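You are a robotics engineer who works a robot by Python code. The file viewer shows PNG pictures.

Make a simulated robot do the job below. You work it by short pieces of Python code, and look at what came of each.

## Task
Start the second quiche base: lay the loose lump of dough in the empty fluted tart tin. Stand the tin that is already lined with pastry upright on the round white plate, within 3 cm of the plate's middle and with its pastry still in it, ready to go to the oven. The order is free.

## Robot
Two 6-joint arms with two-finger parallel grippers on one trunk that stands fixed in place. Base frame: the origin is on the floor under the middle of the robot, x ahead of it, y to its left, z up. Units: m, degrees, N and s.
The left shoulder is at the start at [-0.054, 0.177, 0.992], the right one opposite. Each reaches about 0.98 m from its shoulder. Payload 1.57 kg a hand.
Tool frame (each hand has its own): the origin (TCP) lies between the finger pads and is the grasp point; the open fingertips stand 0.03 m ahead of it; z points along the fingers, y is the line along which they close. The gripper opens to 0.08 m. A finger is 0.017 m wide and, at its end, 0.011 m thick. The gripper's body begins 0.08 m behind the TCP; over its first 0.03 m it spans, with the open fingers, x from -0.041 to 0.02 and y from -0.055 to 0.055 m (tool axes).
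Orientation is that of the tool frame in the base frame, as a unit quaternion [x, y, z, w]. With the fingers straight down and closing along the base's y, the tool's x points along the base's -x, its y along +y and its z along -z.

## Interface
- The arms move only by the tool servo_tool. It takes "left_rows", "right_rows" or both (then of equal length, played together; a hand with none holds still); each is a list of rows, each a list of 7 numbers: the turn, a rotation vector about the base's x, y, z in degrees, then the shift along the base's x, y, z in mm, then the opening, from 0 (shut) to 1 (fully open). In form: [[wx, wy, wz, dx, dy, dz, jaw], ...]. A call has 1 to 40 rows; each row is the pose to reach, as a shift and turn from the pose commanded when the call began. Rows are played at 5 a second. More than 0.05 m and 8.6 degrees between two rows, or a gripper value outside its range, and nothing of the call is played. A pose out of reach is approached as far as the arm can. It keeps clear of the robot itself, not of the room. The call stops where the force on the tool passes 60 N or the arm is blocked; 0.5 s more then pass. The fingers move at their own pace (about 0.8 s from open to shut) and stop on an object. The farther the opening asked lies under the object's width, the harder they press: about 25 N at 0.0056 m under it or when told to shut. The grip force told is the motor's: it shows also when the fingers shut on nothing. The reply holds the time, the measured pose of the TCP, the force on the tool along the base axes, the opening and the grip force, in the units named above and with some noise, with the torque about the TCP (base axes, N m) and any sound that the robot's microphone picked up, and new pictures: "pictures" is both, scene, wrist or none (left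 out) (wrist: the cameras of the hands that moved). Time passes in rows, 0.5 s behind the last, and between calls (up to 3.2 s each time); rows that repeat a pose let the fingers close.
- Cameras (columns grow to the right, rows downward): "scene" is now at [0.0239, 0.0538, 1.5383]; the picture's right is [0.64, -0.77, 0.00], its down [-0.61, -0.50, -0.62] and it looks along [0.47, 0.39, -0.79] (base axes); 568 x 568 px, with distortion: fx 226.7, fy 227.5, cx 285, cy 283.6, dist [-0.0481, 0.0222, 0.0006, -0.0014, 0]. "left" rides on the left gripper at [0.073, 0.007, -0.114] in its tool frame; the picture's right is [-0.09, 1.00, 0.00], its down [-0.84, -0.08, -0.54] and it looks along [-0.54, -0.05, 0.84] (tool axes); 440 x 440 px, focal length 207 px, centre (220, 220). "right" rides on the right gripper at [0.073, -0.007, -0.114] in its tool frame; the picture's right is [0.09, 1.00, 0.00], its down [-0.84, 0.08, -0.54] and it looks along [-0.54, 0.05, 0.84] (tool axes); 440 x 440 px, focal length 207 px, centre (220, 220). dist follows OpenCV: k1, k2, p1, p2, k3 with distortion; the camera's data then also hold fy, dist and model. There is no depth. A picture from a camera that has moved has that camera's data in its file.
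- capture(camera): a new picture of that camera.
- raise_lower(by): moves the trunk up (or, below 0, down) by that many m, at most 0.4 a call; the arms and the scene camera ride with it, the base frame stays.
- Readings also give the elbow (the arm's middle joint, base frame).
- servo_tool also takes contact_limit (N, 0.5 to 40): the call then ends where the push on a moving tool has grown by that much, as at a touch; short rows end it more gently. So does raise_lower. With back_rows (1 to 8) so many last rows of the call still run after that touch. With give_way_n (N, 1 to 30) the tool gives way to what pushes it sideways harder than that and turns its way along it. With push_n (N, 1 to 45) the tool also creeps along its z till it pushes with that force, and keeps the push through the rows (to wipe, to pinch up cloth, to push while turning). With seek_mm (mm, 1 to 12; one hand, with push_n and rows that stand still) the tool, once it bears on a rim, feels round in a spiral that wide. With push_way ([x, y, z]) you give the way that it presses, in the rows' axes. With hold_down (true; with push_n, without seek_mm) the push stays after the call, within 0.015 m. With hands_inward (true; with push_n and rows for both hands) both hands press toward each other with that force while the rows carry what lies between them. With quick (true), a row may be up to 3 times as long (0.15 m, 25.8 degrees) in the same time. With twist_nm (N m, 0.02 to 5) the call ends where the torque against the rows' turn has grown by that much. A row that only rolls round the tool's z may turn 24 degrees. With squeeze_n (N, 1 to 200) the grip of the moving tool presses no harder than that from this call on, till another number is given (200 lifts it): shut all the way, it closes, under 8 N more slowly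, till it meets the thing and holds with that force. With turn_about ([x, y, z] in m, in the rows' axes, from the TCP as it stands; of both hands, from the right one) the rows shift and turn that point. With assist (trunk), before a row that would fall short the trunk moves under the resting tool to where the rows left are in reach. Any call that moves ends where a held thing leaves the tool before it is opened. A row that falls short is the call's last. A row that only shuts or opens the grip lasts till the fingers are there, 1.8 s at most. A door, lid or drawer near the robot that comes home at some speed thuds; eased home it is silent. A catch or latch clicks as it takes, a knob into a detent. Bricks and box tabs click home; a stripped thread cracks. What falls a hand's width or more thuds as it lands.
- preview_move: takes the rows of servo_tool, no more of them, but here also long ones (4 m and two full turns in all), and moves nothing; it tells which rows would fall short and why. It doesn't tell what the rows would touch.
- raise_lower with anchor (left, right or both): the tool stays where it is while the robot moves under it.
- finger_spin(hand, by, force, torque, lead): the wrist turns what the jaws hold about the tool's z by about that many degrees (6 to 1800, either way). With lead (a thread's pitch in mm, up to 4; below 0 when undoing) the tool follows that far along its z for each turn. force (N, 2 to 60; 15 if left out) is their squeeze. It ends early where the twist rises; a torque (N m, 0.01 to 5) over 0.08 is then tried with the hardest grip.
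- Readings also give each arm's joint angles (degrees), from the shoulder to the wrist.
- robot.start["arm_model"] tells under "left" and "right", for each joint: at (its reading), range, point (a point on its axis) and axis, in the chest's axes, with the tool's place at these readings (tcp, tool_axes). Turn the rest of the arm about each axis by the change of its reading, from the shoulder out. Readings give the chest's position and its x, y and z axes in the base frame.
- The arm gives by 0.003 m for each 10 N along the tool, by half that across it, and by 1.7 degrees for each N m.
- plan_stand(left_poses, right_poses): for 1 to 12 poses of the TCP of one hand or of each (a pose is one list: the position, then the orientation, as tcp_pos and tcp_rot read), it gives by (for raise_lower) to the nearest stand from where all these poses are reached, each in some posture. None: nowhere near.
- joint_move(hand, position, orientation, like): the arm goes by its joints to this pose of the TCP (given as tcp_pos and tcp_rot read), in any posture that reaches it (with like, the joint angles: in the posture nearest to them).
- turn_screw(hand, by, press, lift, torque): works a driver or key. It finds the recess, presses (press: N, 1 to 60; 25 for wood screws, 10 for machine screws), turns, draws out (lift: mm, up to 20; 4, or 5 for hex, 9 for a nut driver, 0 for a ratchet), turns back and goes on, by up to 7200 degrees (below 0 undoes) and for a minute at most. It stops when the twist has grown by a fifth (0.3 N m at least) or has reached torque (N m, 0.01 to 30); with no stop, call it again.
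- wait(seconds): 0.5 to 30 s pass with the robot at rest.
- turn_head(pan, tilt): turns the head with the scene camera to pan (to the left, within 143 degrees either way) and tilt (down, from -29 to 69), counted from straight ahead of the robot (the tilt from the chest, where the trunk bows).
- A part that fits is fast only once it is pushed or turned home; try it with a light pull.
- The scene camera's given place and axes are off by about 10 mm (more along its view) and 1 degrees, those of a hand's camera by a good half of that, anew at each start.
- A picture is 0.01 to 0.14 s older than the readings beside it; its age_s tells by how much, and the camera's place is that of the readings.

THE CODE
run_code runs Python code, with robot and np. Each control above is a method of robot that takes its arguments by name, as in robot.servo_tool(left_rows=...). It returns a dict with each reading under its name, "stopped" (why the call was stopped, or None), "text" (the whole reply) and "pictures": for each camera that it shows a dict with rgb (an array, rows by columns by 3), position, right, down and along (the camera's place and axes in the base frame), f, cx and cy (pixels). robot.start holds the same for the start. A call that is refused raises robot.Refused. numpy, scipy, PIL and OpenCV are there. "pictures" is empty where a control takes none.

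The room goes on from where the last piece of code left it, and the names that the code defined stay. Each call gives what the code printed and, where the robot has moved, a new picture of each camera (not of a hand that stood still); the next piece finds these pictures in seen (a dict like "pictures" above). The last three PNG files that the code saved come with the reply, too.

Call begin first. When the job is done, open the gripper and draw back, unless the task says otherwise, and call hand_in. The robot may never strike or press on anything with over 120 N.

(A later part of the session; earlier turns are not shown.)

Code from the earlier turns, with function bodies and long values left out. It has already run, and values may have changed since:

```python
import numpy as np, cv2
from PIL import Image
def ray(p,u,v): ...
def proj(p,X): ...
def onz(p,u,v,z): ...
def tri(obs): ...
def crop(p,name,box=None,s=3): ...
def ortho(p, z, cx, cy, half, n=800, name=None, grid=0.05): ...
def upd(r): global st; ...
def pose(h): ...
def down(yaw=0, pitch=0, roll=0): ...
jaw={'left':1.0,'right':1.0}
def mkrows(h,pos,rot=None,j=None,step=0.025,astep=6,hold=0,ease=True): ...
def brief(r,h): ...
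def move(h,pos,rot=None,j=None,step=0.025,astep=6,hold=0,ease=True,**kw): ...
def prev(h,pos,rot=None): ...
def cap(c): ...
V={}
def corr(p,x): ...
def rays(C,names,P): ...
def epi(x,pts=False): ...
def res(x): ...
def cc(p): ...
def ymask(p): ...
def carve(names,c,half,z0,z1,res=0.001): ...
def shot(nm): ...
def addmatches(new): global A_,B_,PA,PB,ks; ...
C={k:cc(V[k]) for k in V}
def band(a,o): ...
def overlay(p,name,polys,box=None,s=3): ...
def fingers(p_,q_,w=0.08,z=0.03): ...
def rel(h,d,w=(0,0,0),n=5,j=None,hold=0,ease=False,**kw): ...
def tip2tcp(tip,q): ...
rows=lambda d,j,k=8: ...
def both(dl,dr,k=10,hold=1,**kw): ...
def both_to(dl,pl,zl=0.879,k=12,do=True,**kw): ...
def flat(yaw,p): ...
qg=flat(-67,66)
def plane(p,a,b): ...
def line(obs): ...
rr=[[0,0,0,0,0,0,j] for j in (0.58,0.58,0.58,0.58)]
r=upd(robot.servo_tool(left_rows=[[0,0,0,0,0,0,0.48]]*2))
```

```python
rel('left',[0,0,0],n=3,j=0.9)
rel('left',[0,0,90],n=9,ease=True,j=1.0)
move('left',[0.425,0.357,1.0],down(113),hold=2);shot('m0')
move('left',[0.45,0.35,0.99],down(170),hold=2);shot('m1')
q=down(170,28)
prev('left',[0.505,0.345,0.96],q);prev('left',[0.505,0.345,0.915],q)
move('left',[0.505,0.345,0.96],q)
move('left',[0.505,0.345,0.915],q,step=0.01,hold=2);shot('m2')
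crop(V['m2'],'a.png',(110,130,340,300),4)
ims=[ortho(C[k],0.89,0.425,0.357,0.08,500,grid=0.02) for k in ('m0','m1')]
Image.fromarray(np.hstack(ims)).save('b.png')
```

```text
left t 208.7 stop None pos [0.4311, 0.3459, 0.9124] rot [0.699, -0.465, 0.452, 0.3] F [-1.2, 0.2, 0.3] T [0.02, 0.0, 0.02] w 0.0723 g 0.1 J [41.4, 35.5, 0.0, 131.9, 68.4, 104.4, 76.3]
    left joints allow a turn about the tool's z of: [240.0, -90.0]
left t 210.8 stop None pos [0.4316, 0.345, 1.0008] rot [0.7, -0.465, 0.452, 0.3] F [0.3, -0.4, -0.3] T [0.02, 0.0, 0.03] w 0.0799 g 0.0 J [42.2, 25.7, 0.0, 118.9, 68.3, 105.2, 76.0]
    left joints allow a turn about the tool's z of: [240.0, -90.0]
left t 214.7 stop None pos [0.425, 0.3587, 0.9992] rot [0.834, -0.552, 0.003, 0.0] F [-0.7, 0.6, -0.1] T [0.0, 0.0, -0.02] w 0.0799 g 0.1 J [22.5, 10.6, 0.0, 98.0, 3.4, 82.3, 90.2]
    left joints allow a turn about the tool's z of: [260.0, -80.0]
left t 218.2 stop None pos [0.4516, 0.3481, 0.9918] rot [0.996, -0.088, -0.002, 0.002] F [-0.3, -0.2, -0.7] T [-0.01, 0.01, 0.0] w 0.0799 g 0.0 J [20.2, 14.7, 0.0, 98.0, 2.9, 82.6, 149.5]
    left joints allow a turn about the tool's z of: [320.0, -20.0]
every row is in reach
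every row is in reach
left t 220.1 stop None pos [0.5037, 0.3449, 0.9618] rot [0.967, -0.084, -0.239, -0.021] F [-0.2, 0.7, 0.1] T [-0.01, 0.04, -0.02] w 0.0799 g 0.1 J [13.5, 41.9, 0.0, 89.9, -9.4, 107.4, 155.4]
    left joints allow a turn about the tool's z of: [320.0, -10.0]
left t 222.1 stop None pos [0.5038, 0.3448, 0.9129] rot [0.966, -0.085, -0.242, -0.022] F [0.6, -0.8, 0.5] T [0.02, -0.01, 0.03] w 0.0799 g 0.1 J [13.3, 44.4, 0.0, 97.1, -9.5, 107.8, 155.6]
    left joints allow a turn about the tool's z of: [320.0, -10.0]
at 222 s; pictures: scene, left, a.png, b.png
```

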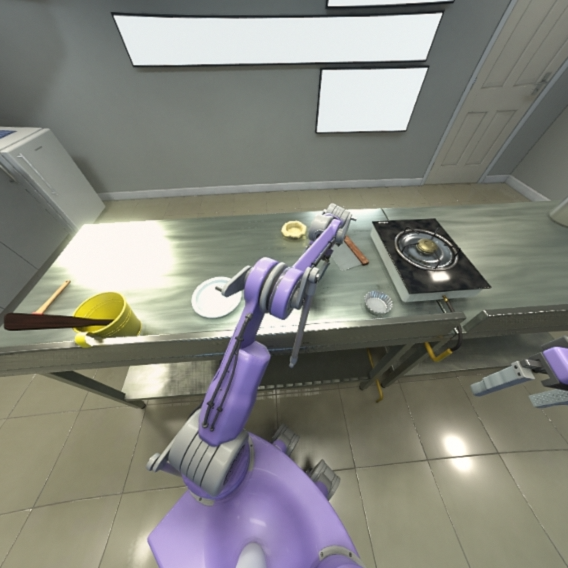

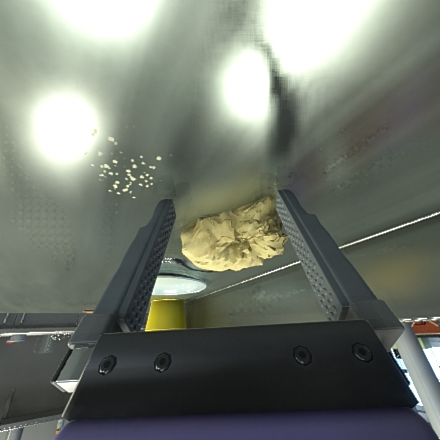

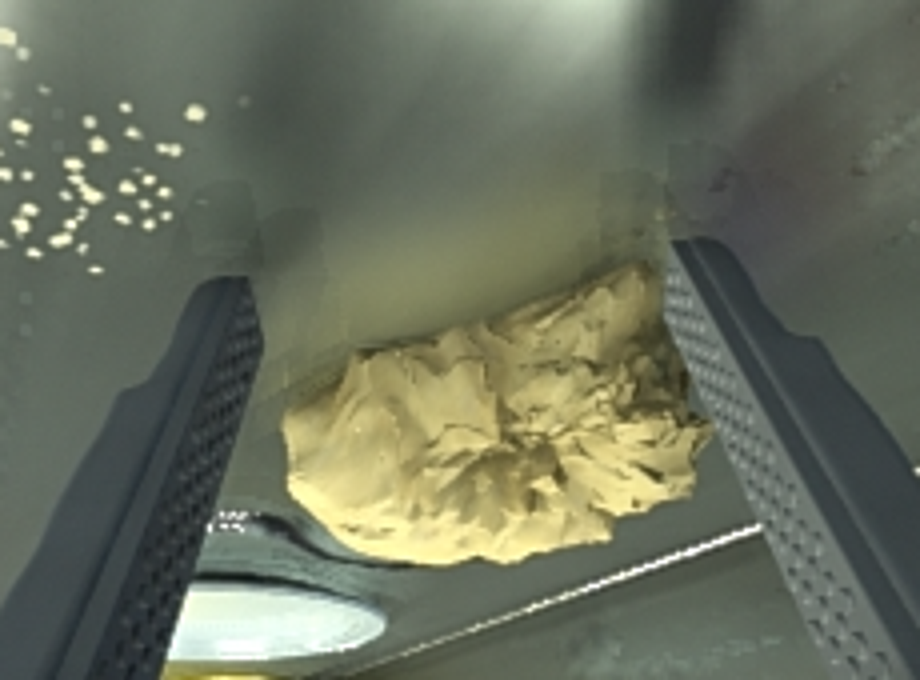

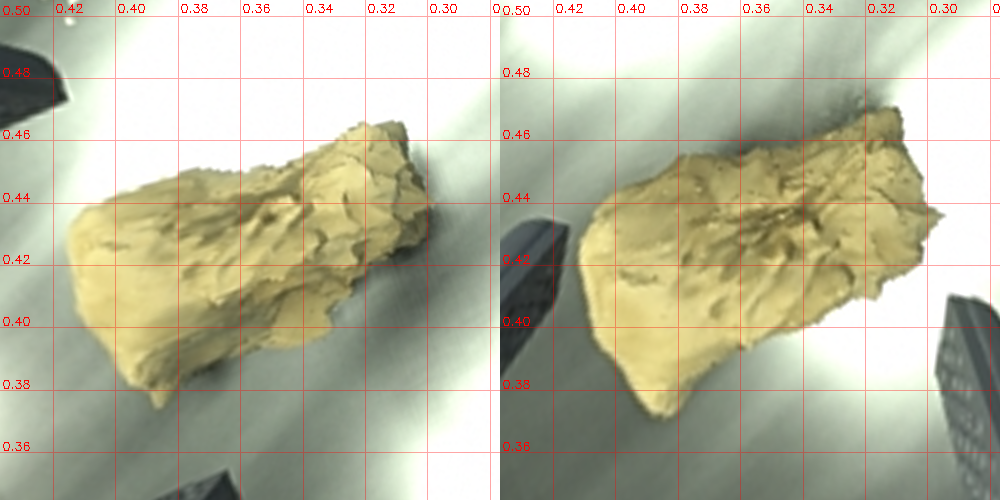

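```python
move('left',[0.49,0.36,1.0],down(170,10))
move('left',[0.42,0.40,1.0],down(50,0),astep=8,j=0.2)
ay=-70;t=np.array([np.cos(np.radians(ay)),np.sin(np.radians(ay)),0]);n=np.array([-t[1],t[0],0])
c0=np.array([0.4235,0.3555,0])
qL=down(ay,10);qR=down(ay+180,10)
move('left',tip2tcp(c0-t*0.075+[0,0,0.95],qL),qL,astep=8)
move('right',[0.42,0.05,1.10],down(70,10),j=0.2,step=0.03)
move('right',tip2tcp(c0+t*0.078+[0,0,0.96],qR),qR,step=0.03)
move('left',tip2tcp(c0-t*0.075+[0,0,0.895],qL),qL,step=0.015)
move('left',tip2tcp(c0-t*0.075+[0,0,0.877],qL),qL,step=0.003,ease=False,contact_limit=4)
move('right',tip2tcp(c0+t*0.078+[0,0,0.90],qR),qR,step=0.015)
move('right',tip2tcp(c0+t*0.078+[0,0,0.877],qR),qR,step=0.003,ease=False,contact_limit=4)
crop(cap('scene'),'a.png',(240,240,350,320),8)
```

```text
left t 223.8 stop None pos [0.4888, 0.364, 0.9985] rot [0.992, -0.087, -0.089, -0.005] F [-0.1, -0.6, 0.0] T [0.01, 0.0, 0.02] w 0.0799 g 0.1 J [18.4, 27.2, 0.0, 90.4, -2.0, 91.3, 151.6]
    left joints allow a turn about the tool's z of: [320.0, -20.0]
left t 228.8 stop None pos [0.4225, 0.3973, 1.0018] rot [-0.422, 0.906, -0.001, 0.0] F [0.4, 0.3, 0.6] T [0.0, -0.01, -0.02] w 0.0159 g 0.1 J [26.7, 13.1, 0.0, 97.2, 3.8, 82.7, 23.0]
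    left joints allow a turn about the tool's z of: [190.0, -150.0]
left t 233.6 stop None pos [0.397, 0.4312, 0.977] rot [0.57, 0.817, -0.052, 0.069] F [0.2, -0.1, 0.0] T [0.0, -0.01, -0.01] w 0.0159 g 0.0 J [35.6, 15.1, 0.0, 102.4, 14.2, 86.5, -106.7]
    left joints allow a turn about the tool's z of: [60.0, -270.0]
right t 236.6 stop None pos [0.4196, 0.049, 1.0999] rot [-0.572, 0.816, 0.048, 0.074] F [1.0, -0.3, -0.7] T [-0.02, -0.01, -0.02] w 0.0155 g 0.0 J [-24.9, 6.3, 0.0, 81.6, 3.6, 75.4, -46.3]
    right joints allow a turn about the tool's z of: [210.0, -120.0]
right t 239.6 stop None pos [0.4544, 0.2767, 0.9897] rot [0.815, -0.574, -0.07, -0.047] F [-0.3, -0.1, 0.0] T [0.03, 0.02, 0.02] w 0.0155 g 0.0 J [-40.8, 41.1, 0.0, 84.9, 4.0, 80.7, -69.8]
    right joints allow a turn about the tool's z of: [240.0, -100.0]
left t 241.3 stop None pos [0.3961, 0.4312, 0.9273] rot [0.57, 0.817, -0.047, 0.071] F [0.1, -0.3, 1.1] T [0.0, 0.01, -0.02] w 0.0159 g 0.1 J [35.1, 18.1, 0.0, 111.2, 14.1, 85.8, -106.1]
    left joints allow a turn about the tool's z of: [60.0, -270.0]
left t 243.1 stop None pos [0.3959, 0.4309, 0.9053] rot [0.57, 0.817, -0.053, 0.072] F [0.3, 1.3, 0.5] T [-0.01, -0.04, -0.02] w 0.0159 g 0.1 J [35.1, 20.1, 0.0, 114.7, 14.7, 86.3, -106.2]
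    left joints allow a turn about the tool's z of: [60.0, -270.0]
right t 244.9 stop None pos [0.4493, 0.2781, 0.9307] rot [0.816, -0.571, -0.07, -0.051] F [0.5, -0.3, 0.4] T [0.03, -0.01, -0.01] w 0.0155 g 0.0 J [-40.6, 41.7, 0.0, 95.4, 4.1, 80.2, -70.6]
    right joints allow a turn about the tool's z of: [240.0, -100.0]
right t 247.1 stop None pos [0.4534, 0.2775, 0.9054] rot [0.817, -0.57, -0.073, -0.049] F [0.1, -0.4, -0.3] T [-0.02, -0.02, 0.03] w 0.0155 g 0.1 J [-40.1, 43.3, 0.0, 98.6, 4.5, 80.5, -71.1]
    right joints allow a turn about the tool's z of: [240.0, -100.0]
at 247 s; pictures: scene, right, left, a.png
```

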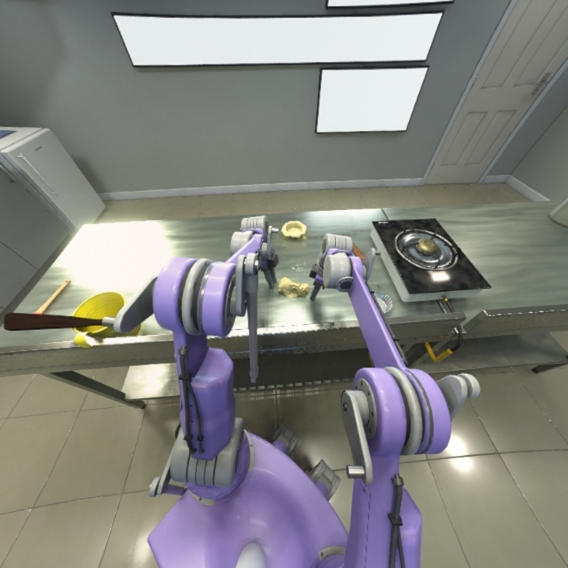

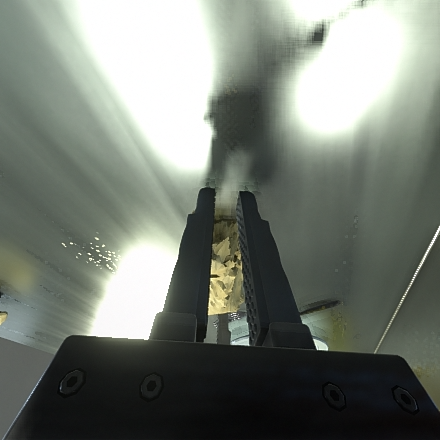

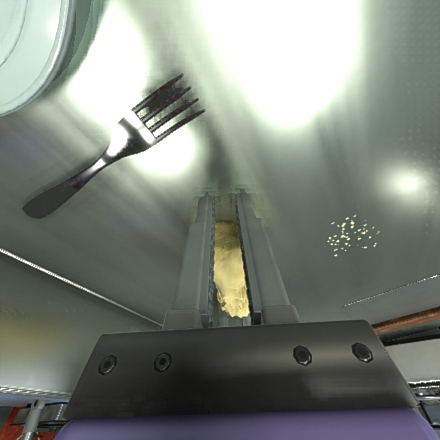

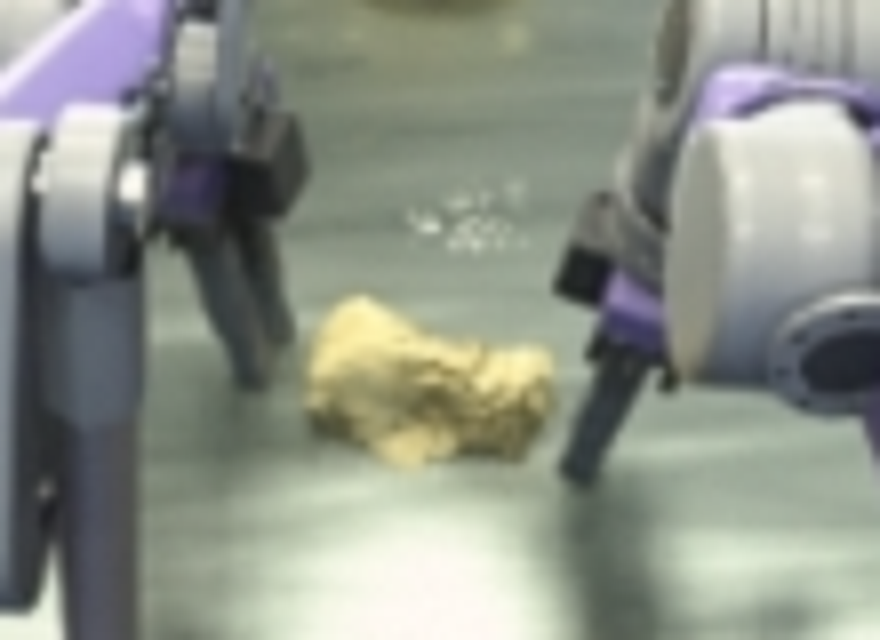

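```python
c0=c0+t*0.008
both_to(0.050,10,zl=0.877,k=12,contact_limit=15)
both_to(0.037,10,zl=0.877,k=8,contact_limit=15)
crop(cap('scene'),'a.png',(240,240,350,320),8)
r=upd(robot.wait(seconds=3));brief(r,'left');brief(r,'right')
```

```text
0.05 10 every row is in reach
left t 249.9 stop None pos [0.407, 0.4004, 0.9065] rot [0.574, 0.814, -0.047, 0.073] F [-0.8, 2.8, -0.4] T [0.03, 0.02, -0.01] w 0.016 g 0.1 J [31.4, 18.4, 0.0, 114.7, 14.1, 84.9, -103.0]
    left joints allow a turn about the tool's z of: [70.0, -270.0]
    right joints allow a turn about the tool's z of: [240.0, -100.0]
right t 249.9 stop None pos [0.4466, 0.2956, 0.9071] rot [0.817, -0.57, -0.073, -0.049] F [2.0, -2.4, -0.3] T [-0.07, -0.01, 0.02] w 0.0156 g 0.5 J [-41.7, 44.8, 0.0, 97.4, 4.0, 80.4, -69.4]
    left joints allow a turn about the tool's z of: [70.0, -270.0]
    right joints allow a turn about the tool's z of: [240.0, -100.0]
0.037 10 every row is in reach
left t 251.9 stop None pos [0.4124, 0.3873, 0.9062] rot [0.573, 0.815, -0.05, 0.07] F [-2.4, 4.6, 0.3] T [0.13, 0.03, 0.0] w 0.0164 g 1.1 J [29.8, 18.3, 0.0, 114.5, 13.8, 84.9, -101.4]
    left joints allow a turn about the tool's z of: [70.0, -270.0]
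    right joints allow a turn about the tool's z of: [240.0, -100.0]
right t 251.9 stop None pos [0.4391, 0.3064, 0.907] rot [0.814, -0.575, -0.068, -0.051] F [2.2, -5.0, 1.6] T [-0.1, -0.06, -0.01] w 0.0156 g 0.1 J [-42.9, 45.1, 0.0, 97.4, 3.4, 79.9, -67.6]
    left joints allow a turn about the tool's z of: [70.0, -270.0]
    right joints allow a turn about the tool's z of: [240.0, -100.0]
left t 254.9 stop None pos [0.4107, 0.3866, 0.9075] rot [0.573, 0.815, -0.051, 0.071] F [-0.5, 2.8, 0.1] T [0.05, 0.0, 0.05] w 0.0163 g 0.0 J [29.8, 18.2, 0.0, 114.6, 13.9, 84.9, -101.4]
right t 254.9 stop None pos [0.4399, 0.3086, 0.9075] rot [0.814, -0.575, -0.069, -0.052] F [1.2, -3.1, 1.5] T [-0.01, 0.01, -0.02] w 0.0156 g 0.5 J [-43.0, 45.1, 0.0, 97.4, 3.5, 79.9, -67.7]
at 255 s; pictures: scene, right, left, a.png
```

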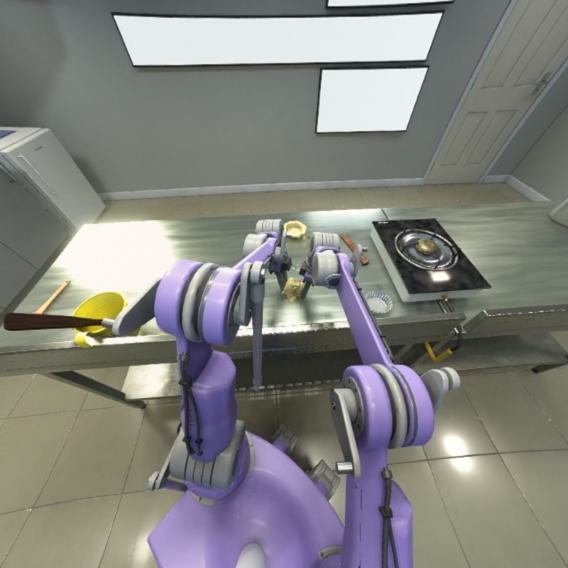

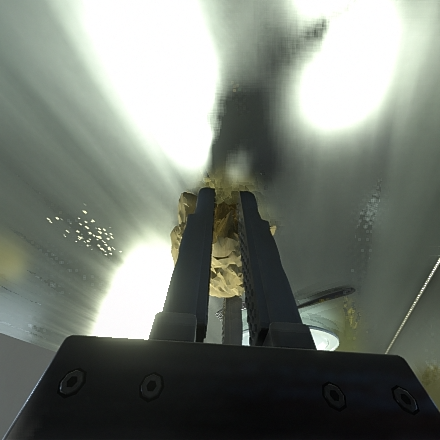

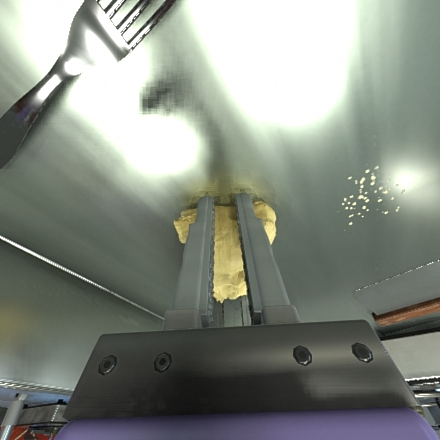

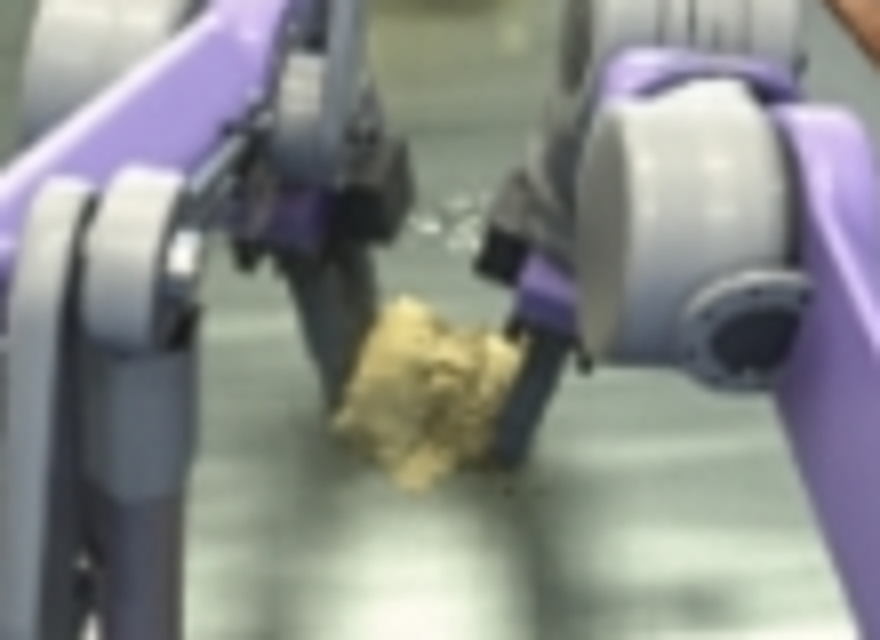

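```python
shot('n0');a0=cap('right')
both(t*2.5+[0,0,12],-t*2.5+[0,0,12],k=5,hold=0)
shot('n1');a1=cap('right')
r=upd(robot.wait(seconds=4));brief(r,'left');brief(r,'right')
shot('n2');a2=cap('right')
cr=lambda p:cv2.resize(np.asarray(p['rgb']).astype(np.uint8)[160:320,150:310],(400,400),interpolation=cv2.INTER_CUBIC)
Image.fromarray(np.vstack([np.hstack([cr(V[k]) for k in ('n0','n1','n2')]),np.hstack([cr(p) for p in (a0,a1,a2)])])).save('a.png')
crop(cap('scene'),'b.png',(240,240,350,320),8)
```

```text
left t 256.3 stop None pos [0.4117, 0.3841, 0.9196] rot [0.573, 0.815, -0.05, 0.07] F [-0.5, 3.4, -0.6] T [0.07, 0.03, -0.03] w 0.0163 g 0.7 J [29.6, 17.1, 0.0, 112.7, 13.8, 84.8, -101.1]
    left joints allow a turn about the tool's z of: [70.0, -270.0]
    right joints allow a turn about the tool's z of: [240.0, -100.0]
right t 256.3 stop None pos [0.4387, 0.3101, 0.9191] rot [0.814, -0.574, -0.069, -0.052] F [0.8, -3.1, -0.2] T [-0.07, -0.02, -0.02] w 0.0156 g 0.6 J [-43.3, 44.8, 0.0, 95.6, 3.4, 79.9, -67.3]
    left joints allow a turn about the tool's z of: [70.0, -270.0]
    right joints allow a turn about the tool's z of: [240.0, -100.0]
left t 260.3 stop None pos [0.4119, 0.3836, 0.9196] rot [0.573, 0.815, -0.051, 0.071] F [-1.3, 1.4, -0.4] T [0.04, 0.01, -0.04] w 0.0163 g 0.4 J [29.5, 17.1, 0.0, 112.7, 13.9, 84.9, -101.1]
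right t 260.3 stop None pos [0.4386, 0.3106, 0.9191] rot [0.814, -0.574, -0.069, -0.052] F [0.7, -2.1, -1.9] T [-0.05, -0.03, -0.01] w 0.0156 g 0.1 J [-43.3, 44.8, 0.0, 95.6, 3.5, 79.8, -67.4]
at 260 s; pictures: scene, right, left, a.png, b.png
```

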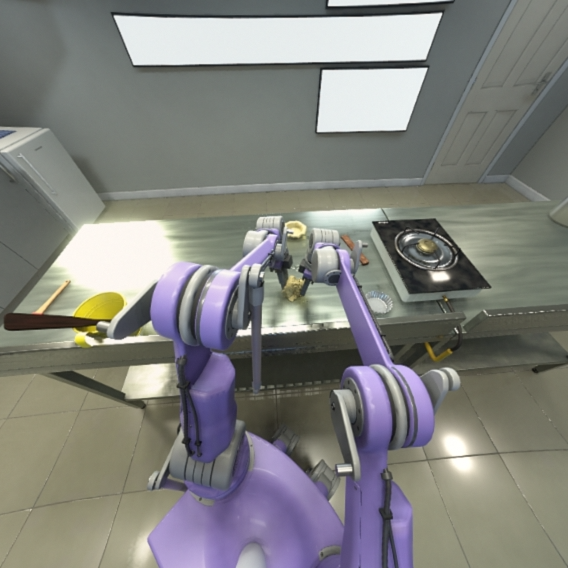

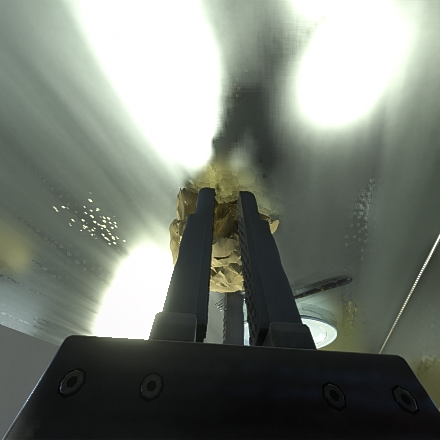

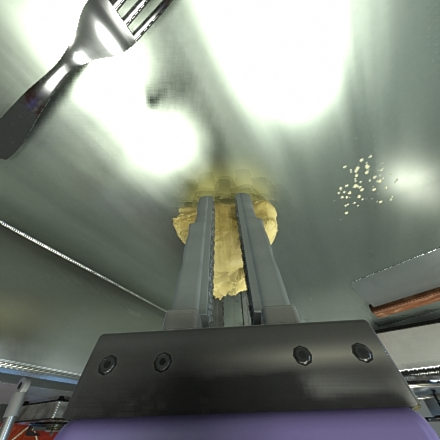

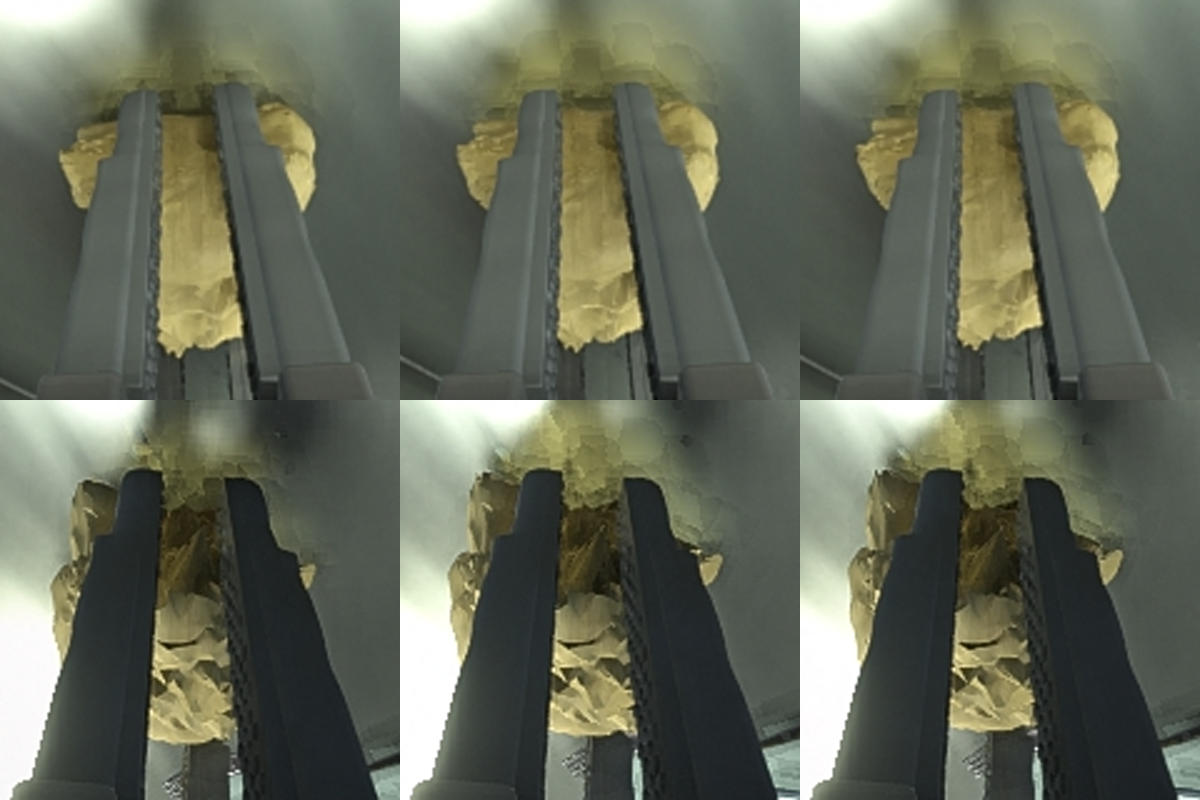

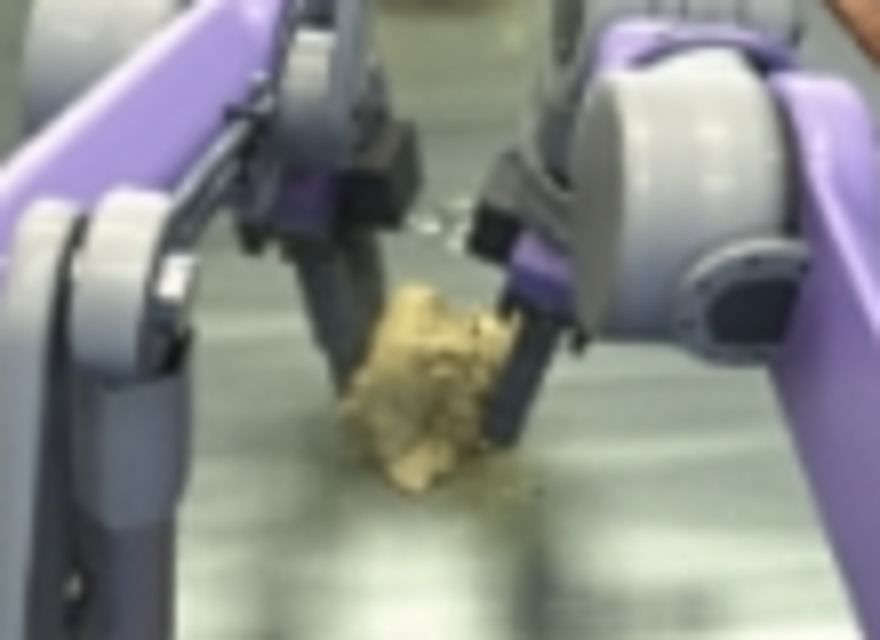

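```python
TIN=np.array([0.565,0.088])
def mid(): return (pose('left')[0]+pose('right')[0])/2
def carry_rows(path,inw):
    # path: list of mm shifts of the middle; inw: total inward mm per hand, spread evenly
    k=len(path);a=[];b=[]
    for i,d in enumerate(path):
        s=(i+1)/k*inw
        a.append([0,0,0,*[float(v) for v in d+t*s],jaw['left']]);b.append([0,0,0,*[float(v) for v in d-t*s],jaw['right']])
    return dict(left_rows=a,right_rows=b)
sm=lambda s:np.clip(s,0,1)**2*(3-2*np.clip(s,0,1))
D=(TIN-mid()[:2])*1000;print(mid(),D)
path=[np.array([*(D*sm(i/36)),35*sm(i/22)]) for i in range(1,37)]
print(robot.preview_move(**carry_rows(path,4))['text'])
path2=path[3::4]+[path[-1]+[0,0,-25]]
rr=carry_rows(path2,4)
rr['left_rows'].append(list(np.array(rr['left_rows'][-1])+[0,0,0,*(-t*20),0]));rr['right_rows'].append(list(np.array(rr['right_rows'][-1])+[0,0,0,*(t*20),0]))
rr={k:[[float(x) for x in r] for r in v] for k,v in rr.items()}
print(robot.preview_move(**rr)['text'])
print('stove top corner',tri([(C['e1'],232,227),(C['e2'],149,214),(C['e0'],209,296)]))
```

```text
[0.42525 0.3471  0.91935] [ 139.75 -259.1 ]
every row is in reach
every row is in reach
stove top corner (array([0.61583021, 0.02048033, 0.94986706]), [0.0004, 0.0004, 0.0004])
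at 260 s; pictures: scene
```

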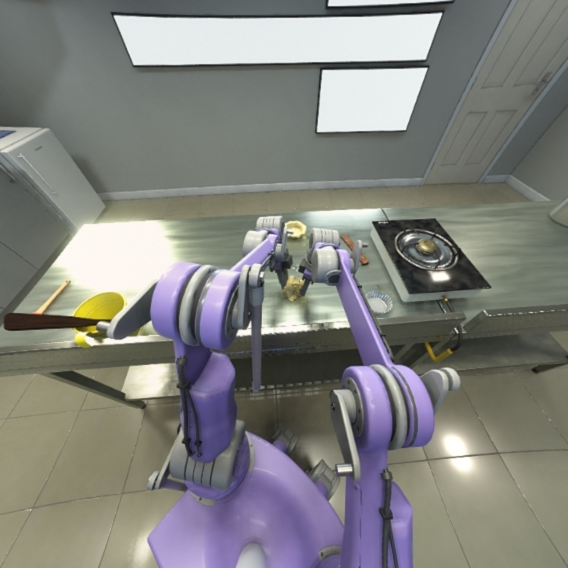

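```python
def carry(D,dz,k,inw,zfrac=1.0,**kw):
    path=[np.array([*(np.array(D)*sm(i/k)),dz*sm(i/(k*zfrac))]) for i in range(1,k+1)]
    r=upd(robot.servo_tool(**carry_rows(path,inw),**kw));brief(r,'left');brief(r,'right');print('mid',mid(),'sep',(pose('right')[0]-pose('left')[0])@t,(pose('right')[0]-pose('left')[0])@n)
carry(D*0.5,15,18,2.0,0.6)
shot('n3');a3=cap('right')
Image.fromarray(np.vstack([np.hstack([cr(V[k]) for k in ('n0','n2','n3')]),np.hstack([cr(p) for p in (a0,a2,a3)])])).save('a.png')
crop(cap('scene'),'b.png',(280,240,410,330),7)
```

```text
left t 264.2 stop None pos [0.4827, 0.2537, 0.9325] rot [0.571, 0.817, -0.05, 0.069] F [-1.6, 2.5, 0.0] T [0.06, 0.05, 0.0] w 0.0163 g 0.1 J [12.7, 18.2, 0.0, 107.6, 11.7, 81.1, -84.1]
    left joints allow a turn about the tool's z of: [80.0, -250.0]
    right joints allow a turn about the tool's z of: [250.0, -90.0]
right t 264.2 stop None pos [0.5077, 0.1802, 0.9337] rot [0.814, -0.574, -0.07, -0.052] F [0.9, -2.7, -0.6] T [-0.08, -0.04, -0.03] w 0.0156 g 0.5 J [-30.5, 39.3, 0.0, 95.2, 5.7, 80.8, -80.2]
    left joints allow a turn about the tool's z of: [80.0, -250.0]
    right joints allow a turn about the tool's z of: [250.0, -90.0]
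mid [0.4952  0.21695 0.9331 ] sep 0.07761791121090597 -0.001646165014788925
at 264 s; pictures: scene, right, left, a.png, b.png
```

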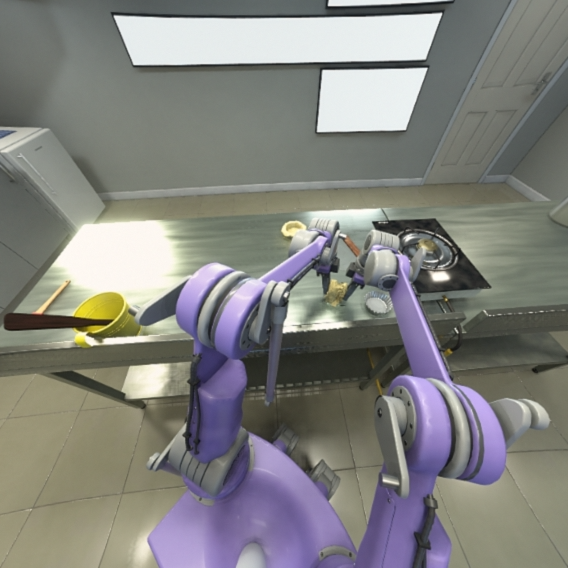

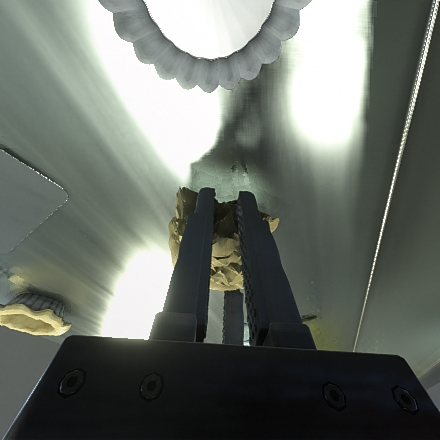

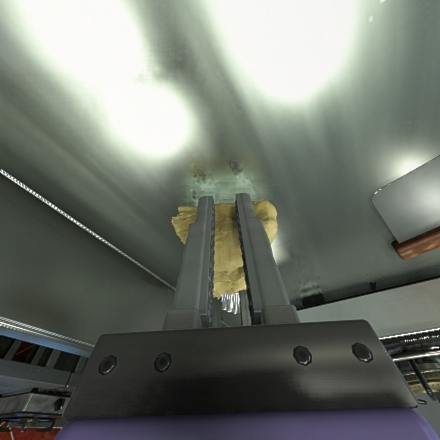

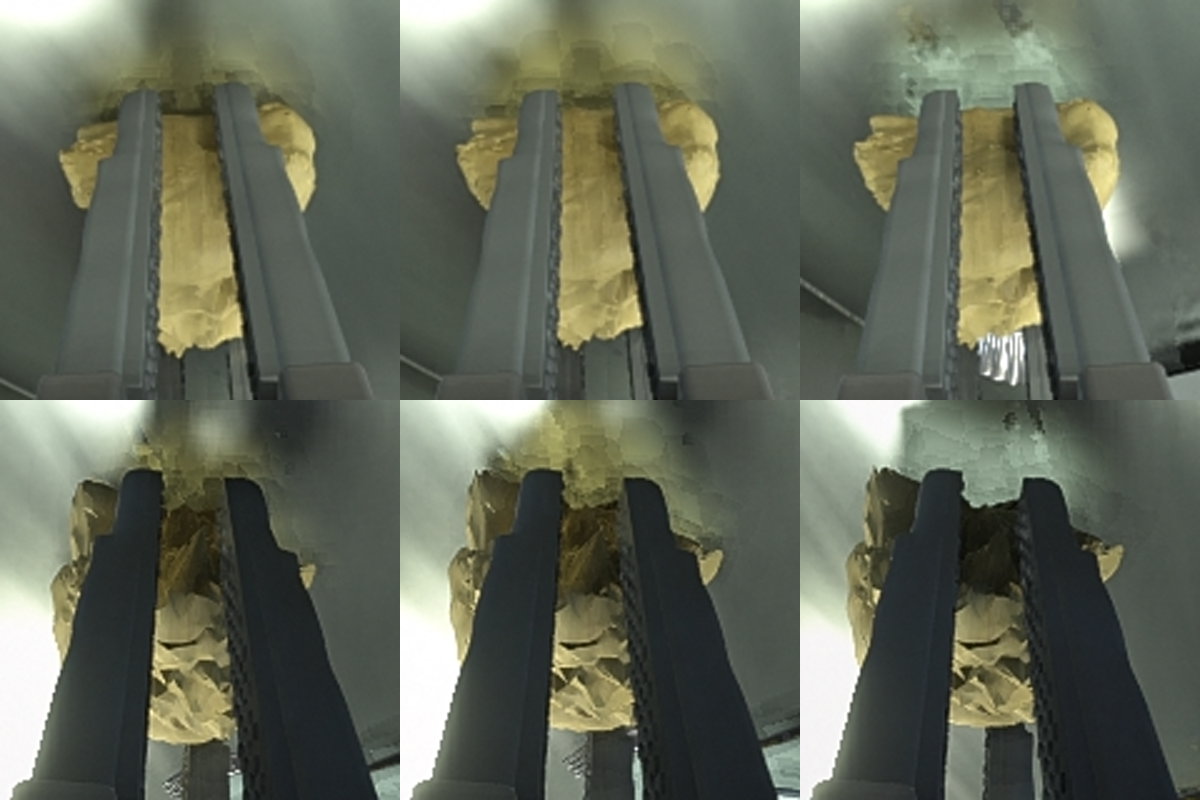

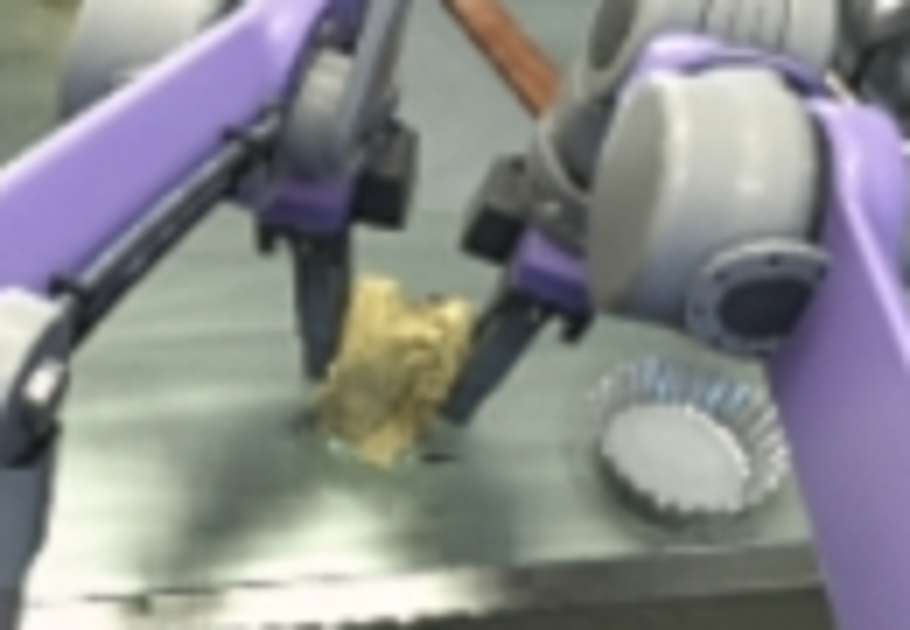

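```python
carry((TIN-mid()[:2])*1000,21,20,2.0,0.3)
shot('n4');a4=cap('right')
circ=lambda c,r,z:[[c[0]+r*np.cos(a),c[1]+r*np.sin(a),z] for a in np.linspace(0,2*np.pi,40)]
overlay(C['n4'],'a.png',[(circ(TIN,0.0465,0.899),(255,0,0))],(140,130,320,320),4)
crop(a4,'c.png',(140,130,320,320),4)
crop(cap('scene'),'b.png',(320,240,440,340),7)
```

```text
left t 268.5 stop None pos [0.5531, 0.1226, 0.9541] rot [0.57, 0.817, -0.049, 0.069] F [-0.6, 3.2, -1.8] T [0.08, 0.03, 0.03] w 0.0163 g 0.4 J [-1.9, 26.0, 0.0, 98.5, 9.0, 78.5, -69.4]
    left joints allow a turn about the tool's z of: [100.0, -170.0]
    right joints allow a turn about the tool's z of: [170.0, -80.0]
right t 268.5 stop None pos [0.577, 0.0553, 0.9542] rot [0.814, -0.574, -0.07, -0.052] F [2.1, -2.9, -1.4] T [-0.04, -0.03, 0.0] w 0.0156 g 0.4 J [-17.7, 40.8, 0.0, 88.7, 7.6, 82.3, -93.1]
    left joints allow a turn about the tool's z of: [100.0, -170.0]
    right joints allow a turn about the tool's z of: [170.0, -80.0]
mid [0.56505 0.08895 0.95415] sep 0.07141559480437508 -0.0005593020090343762
at 269 s; pictures: scene, right, left, a.png, c.png, b.png
```

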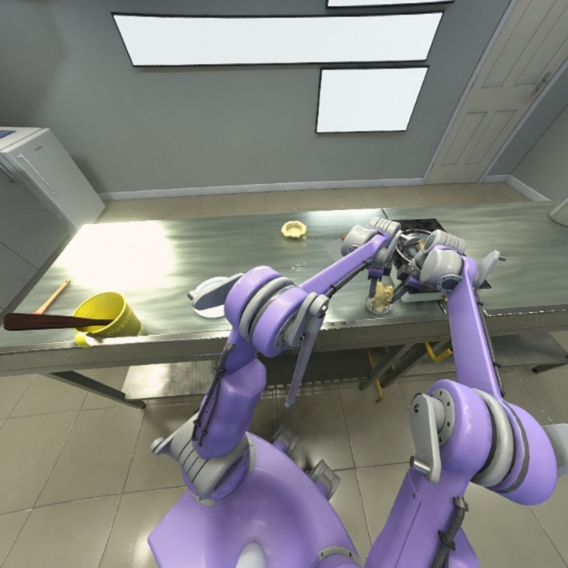

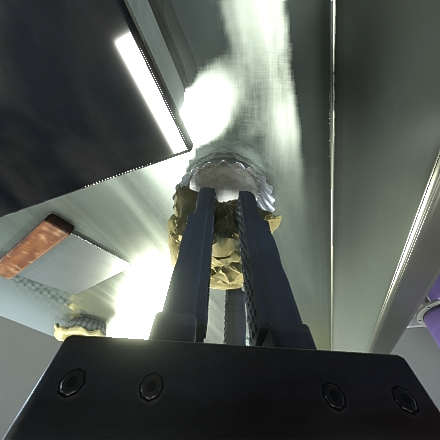

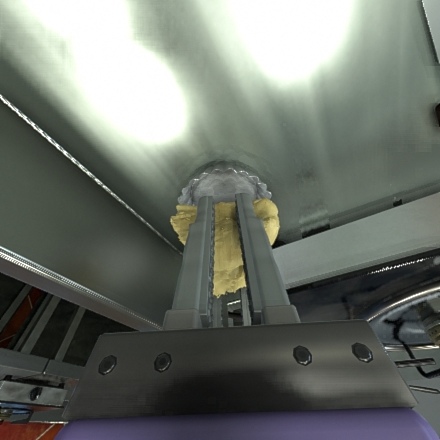

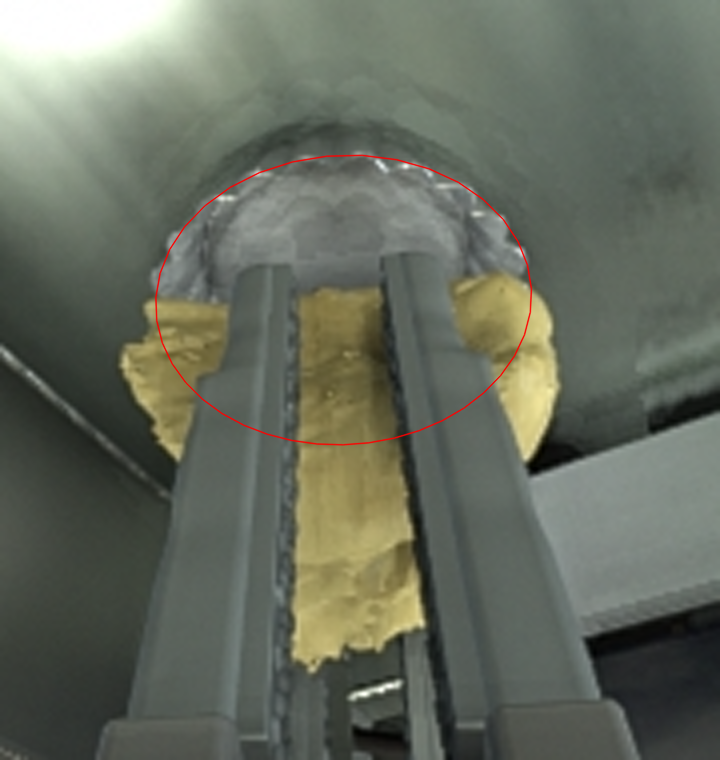

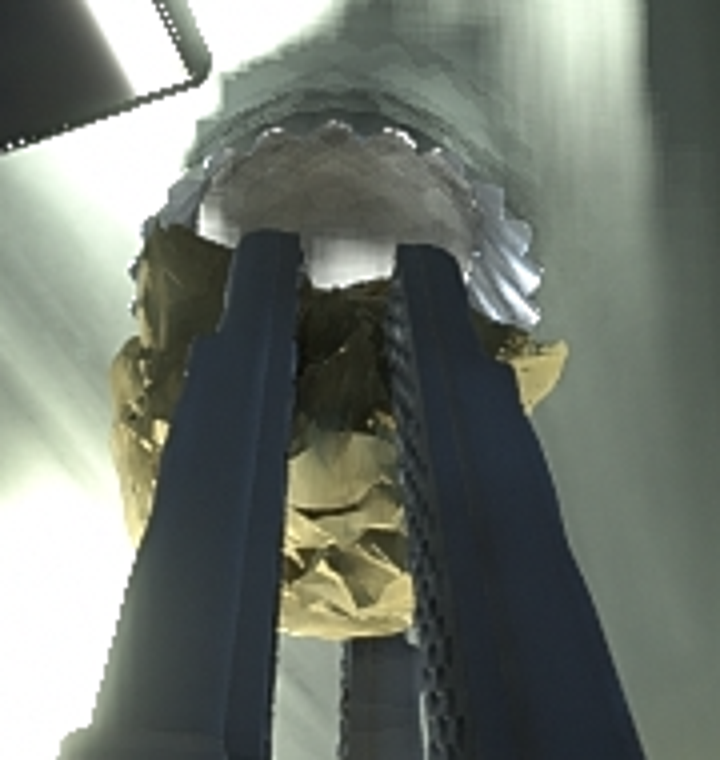

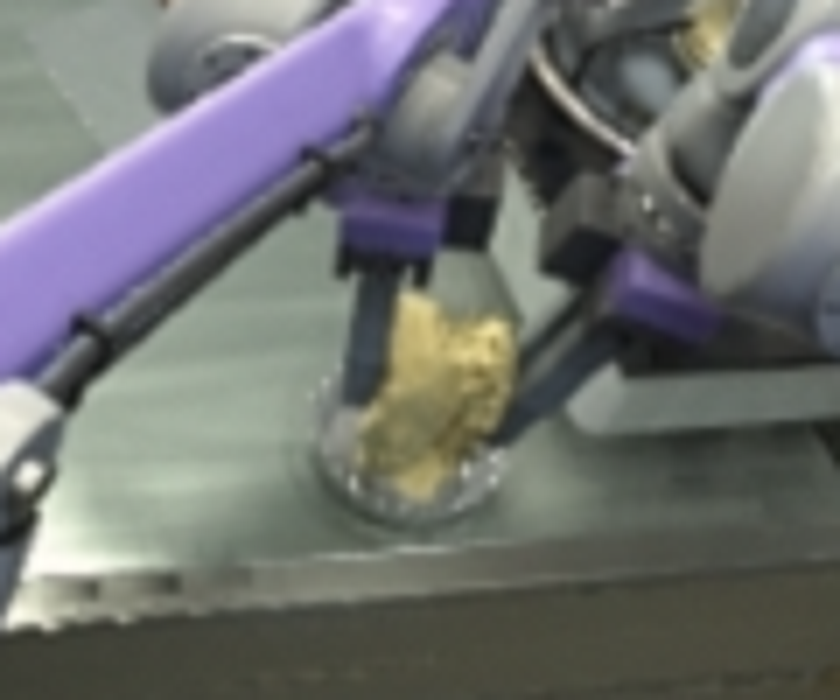

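```python
both(t*1+[0,-0.5,-27],-t*1+[0,-0.5,-27],k=10,hold=0,contact_limit=7)
shot('n5');a5=cap('right')
overlay(C['n5'],'a.png',[(circ(TIN,0.0465,0.899),(255,0,0))],(140,130,320,320),4)
crop(a5,'c.png',(140,130,320,320),4)
crop(cap('scene'),'b.png',(320,240,440,340),7)
```

```text
left t 271.0 stop None pos [0.5536, 0.1212, 0.9274] rot [0.57, 0.817, -0.05, 0.069] F [-1.2, 3.3, 0.3] T [0.05, 0.05, -0.02] w 0.0156 g 0.0 J [-2.0, 27.7, 0.0, 102.5, 9.1, 78.4, -69.4]
    left joints allow a turn about the tool's z of: [100.0, -160.0]
    right joints allow a turn about the tool's z of: [170.0, -80.0]
right t 271.0 stop None pos [0.5772, 0.0558, 0.9276] rot [0.814, -0.574, -0.07, -0.052] F [1.0, -3.9, -0.1] T [-0.05, 0.0, -0.01] w 0.0156 g 0.7 J [-17.7, 41.6, 0.0, 92.8, 7.6, 82.3, -93.1]
    left joints allow a turn about the tool's z of: [100.0, -160.0]
    right joints allow a turn about the tool's z of: [170.0, -80.0]
at 271 s; pictures: scene, right, left, a.png, c.png, b.png
```

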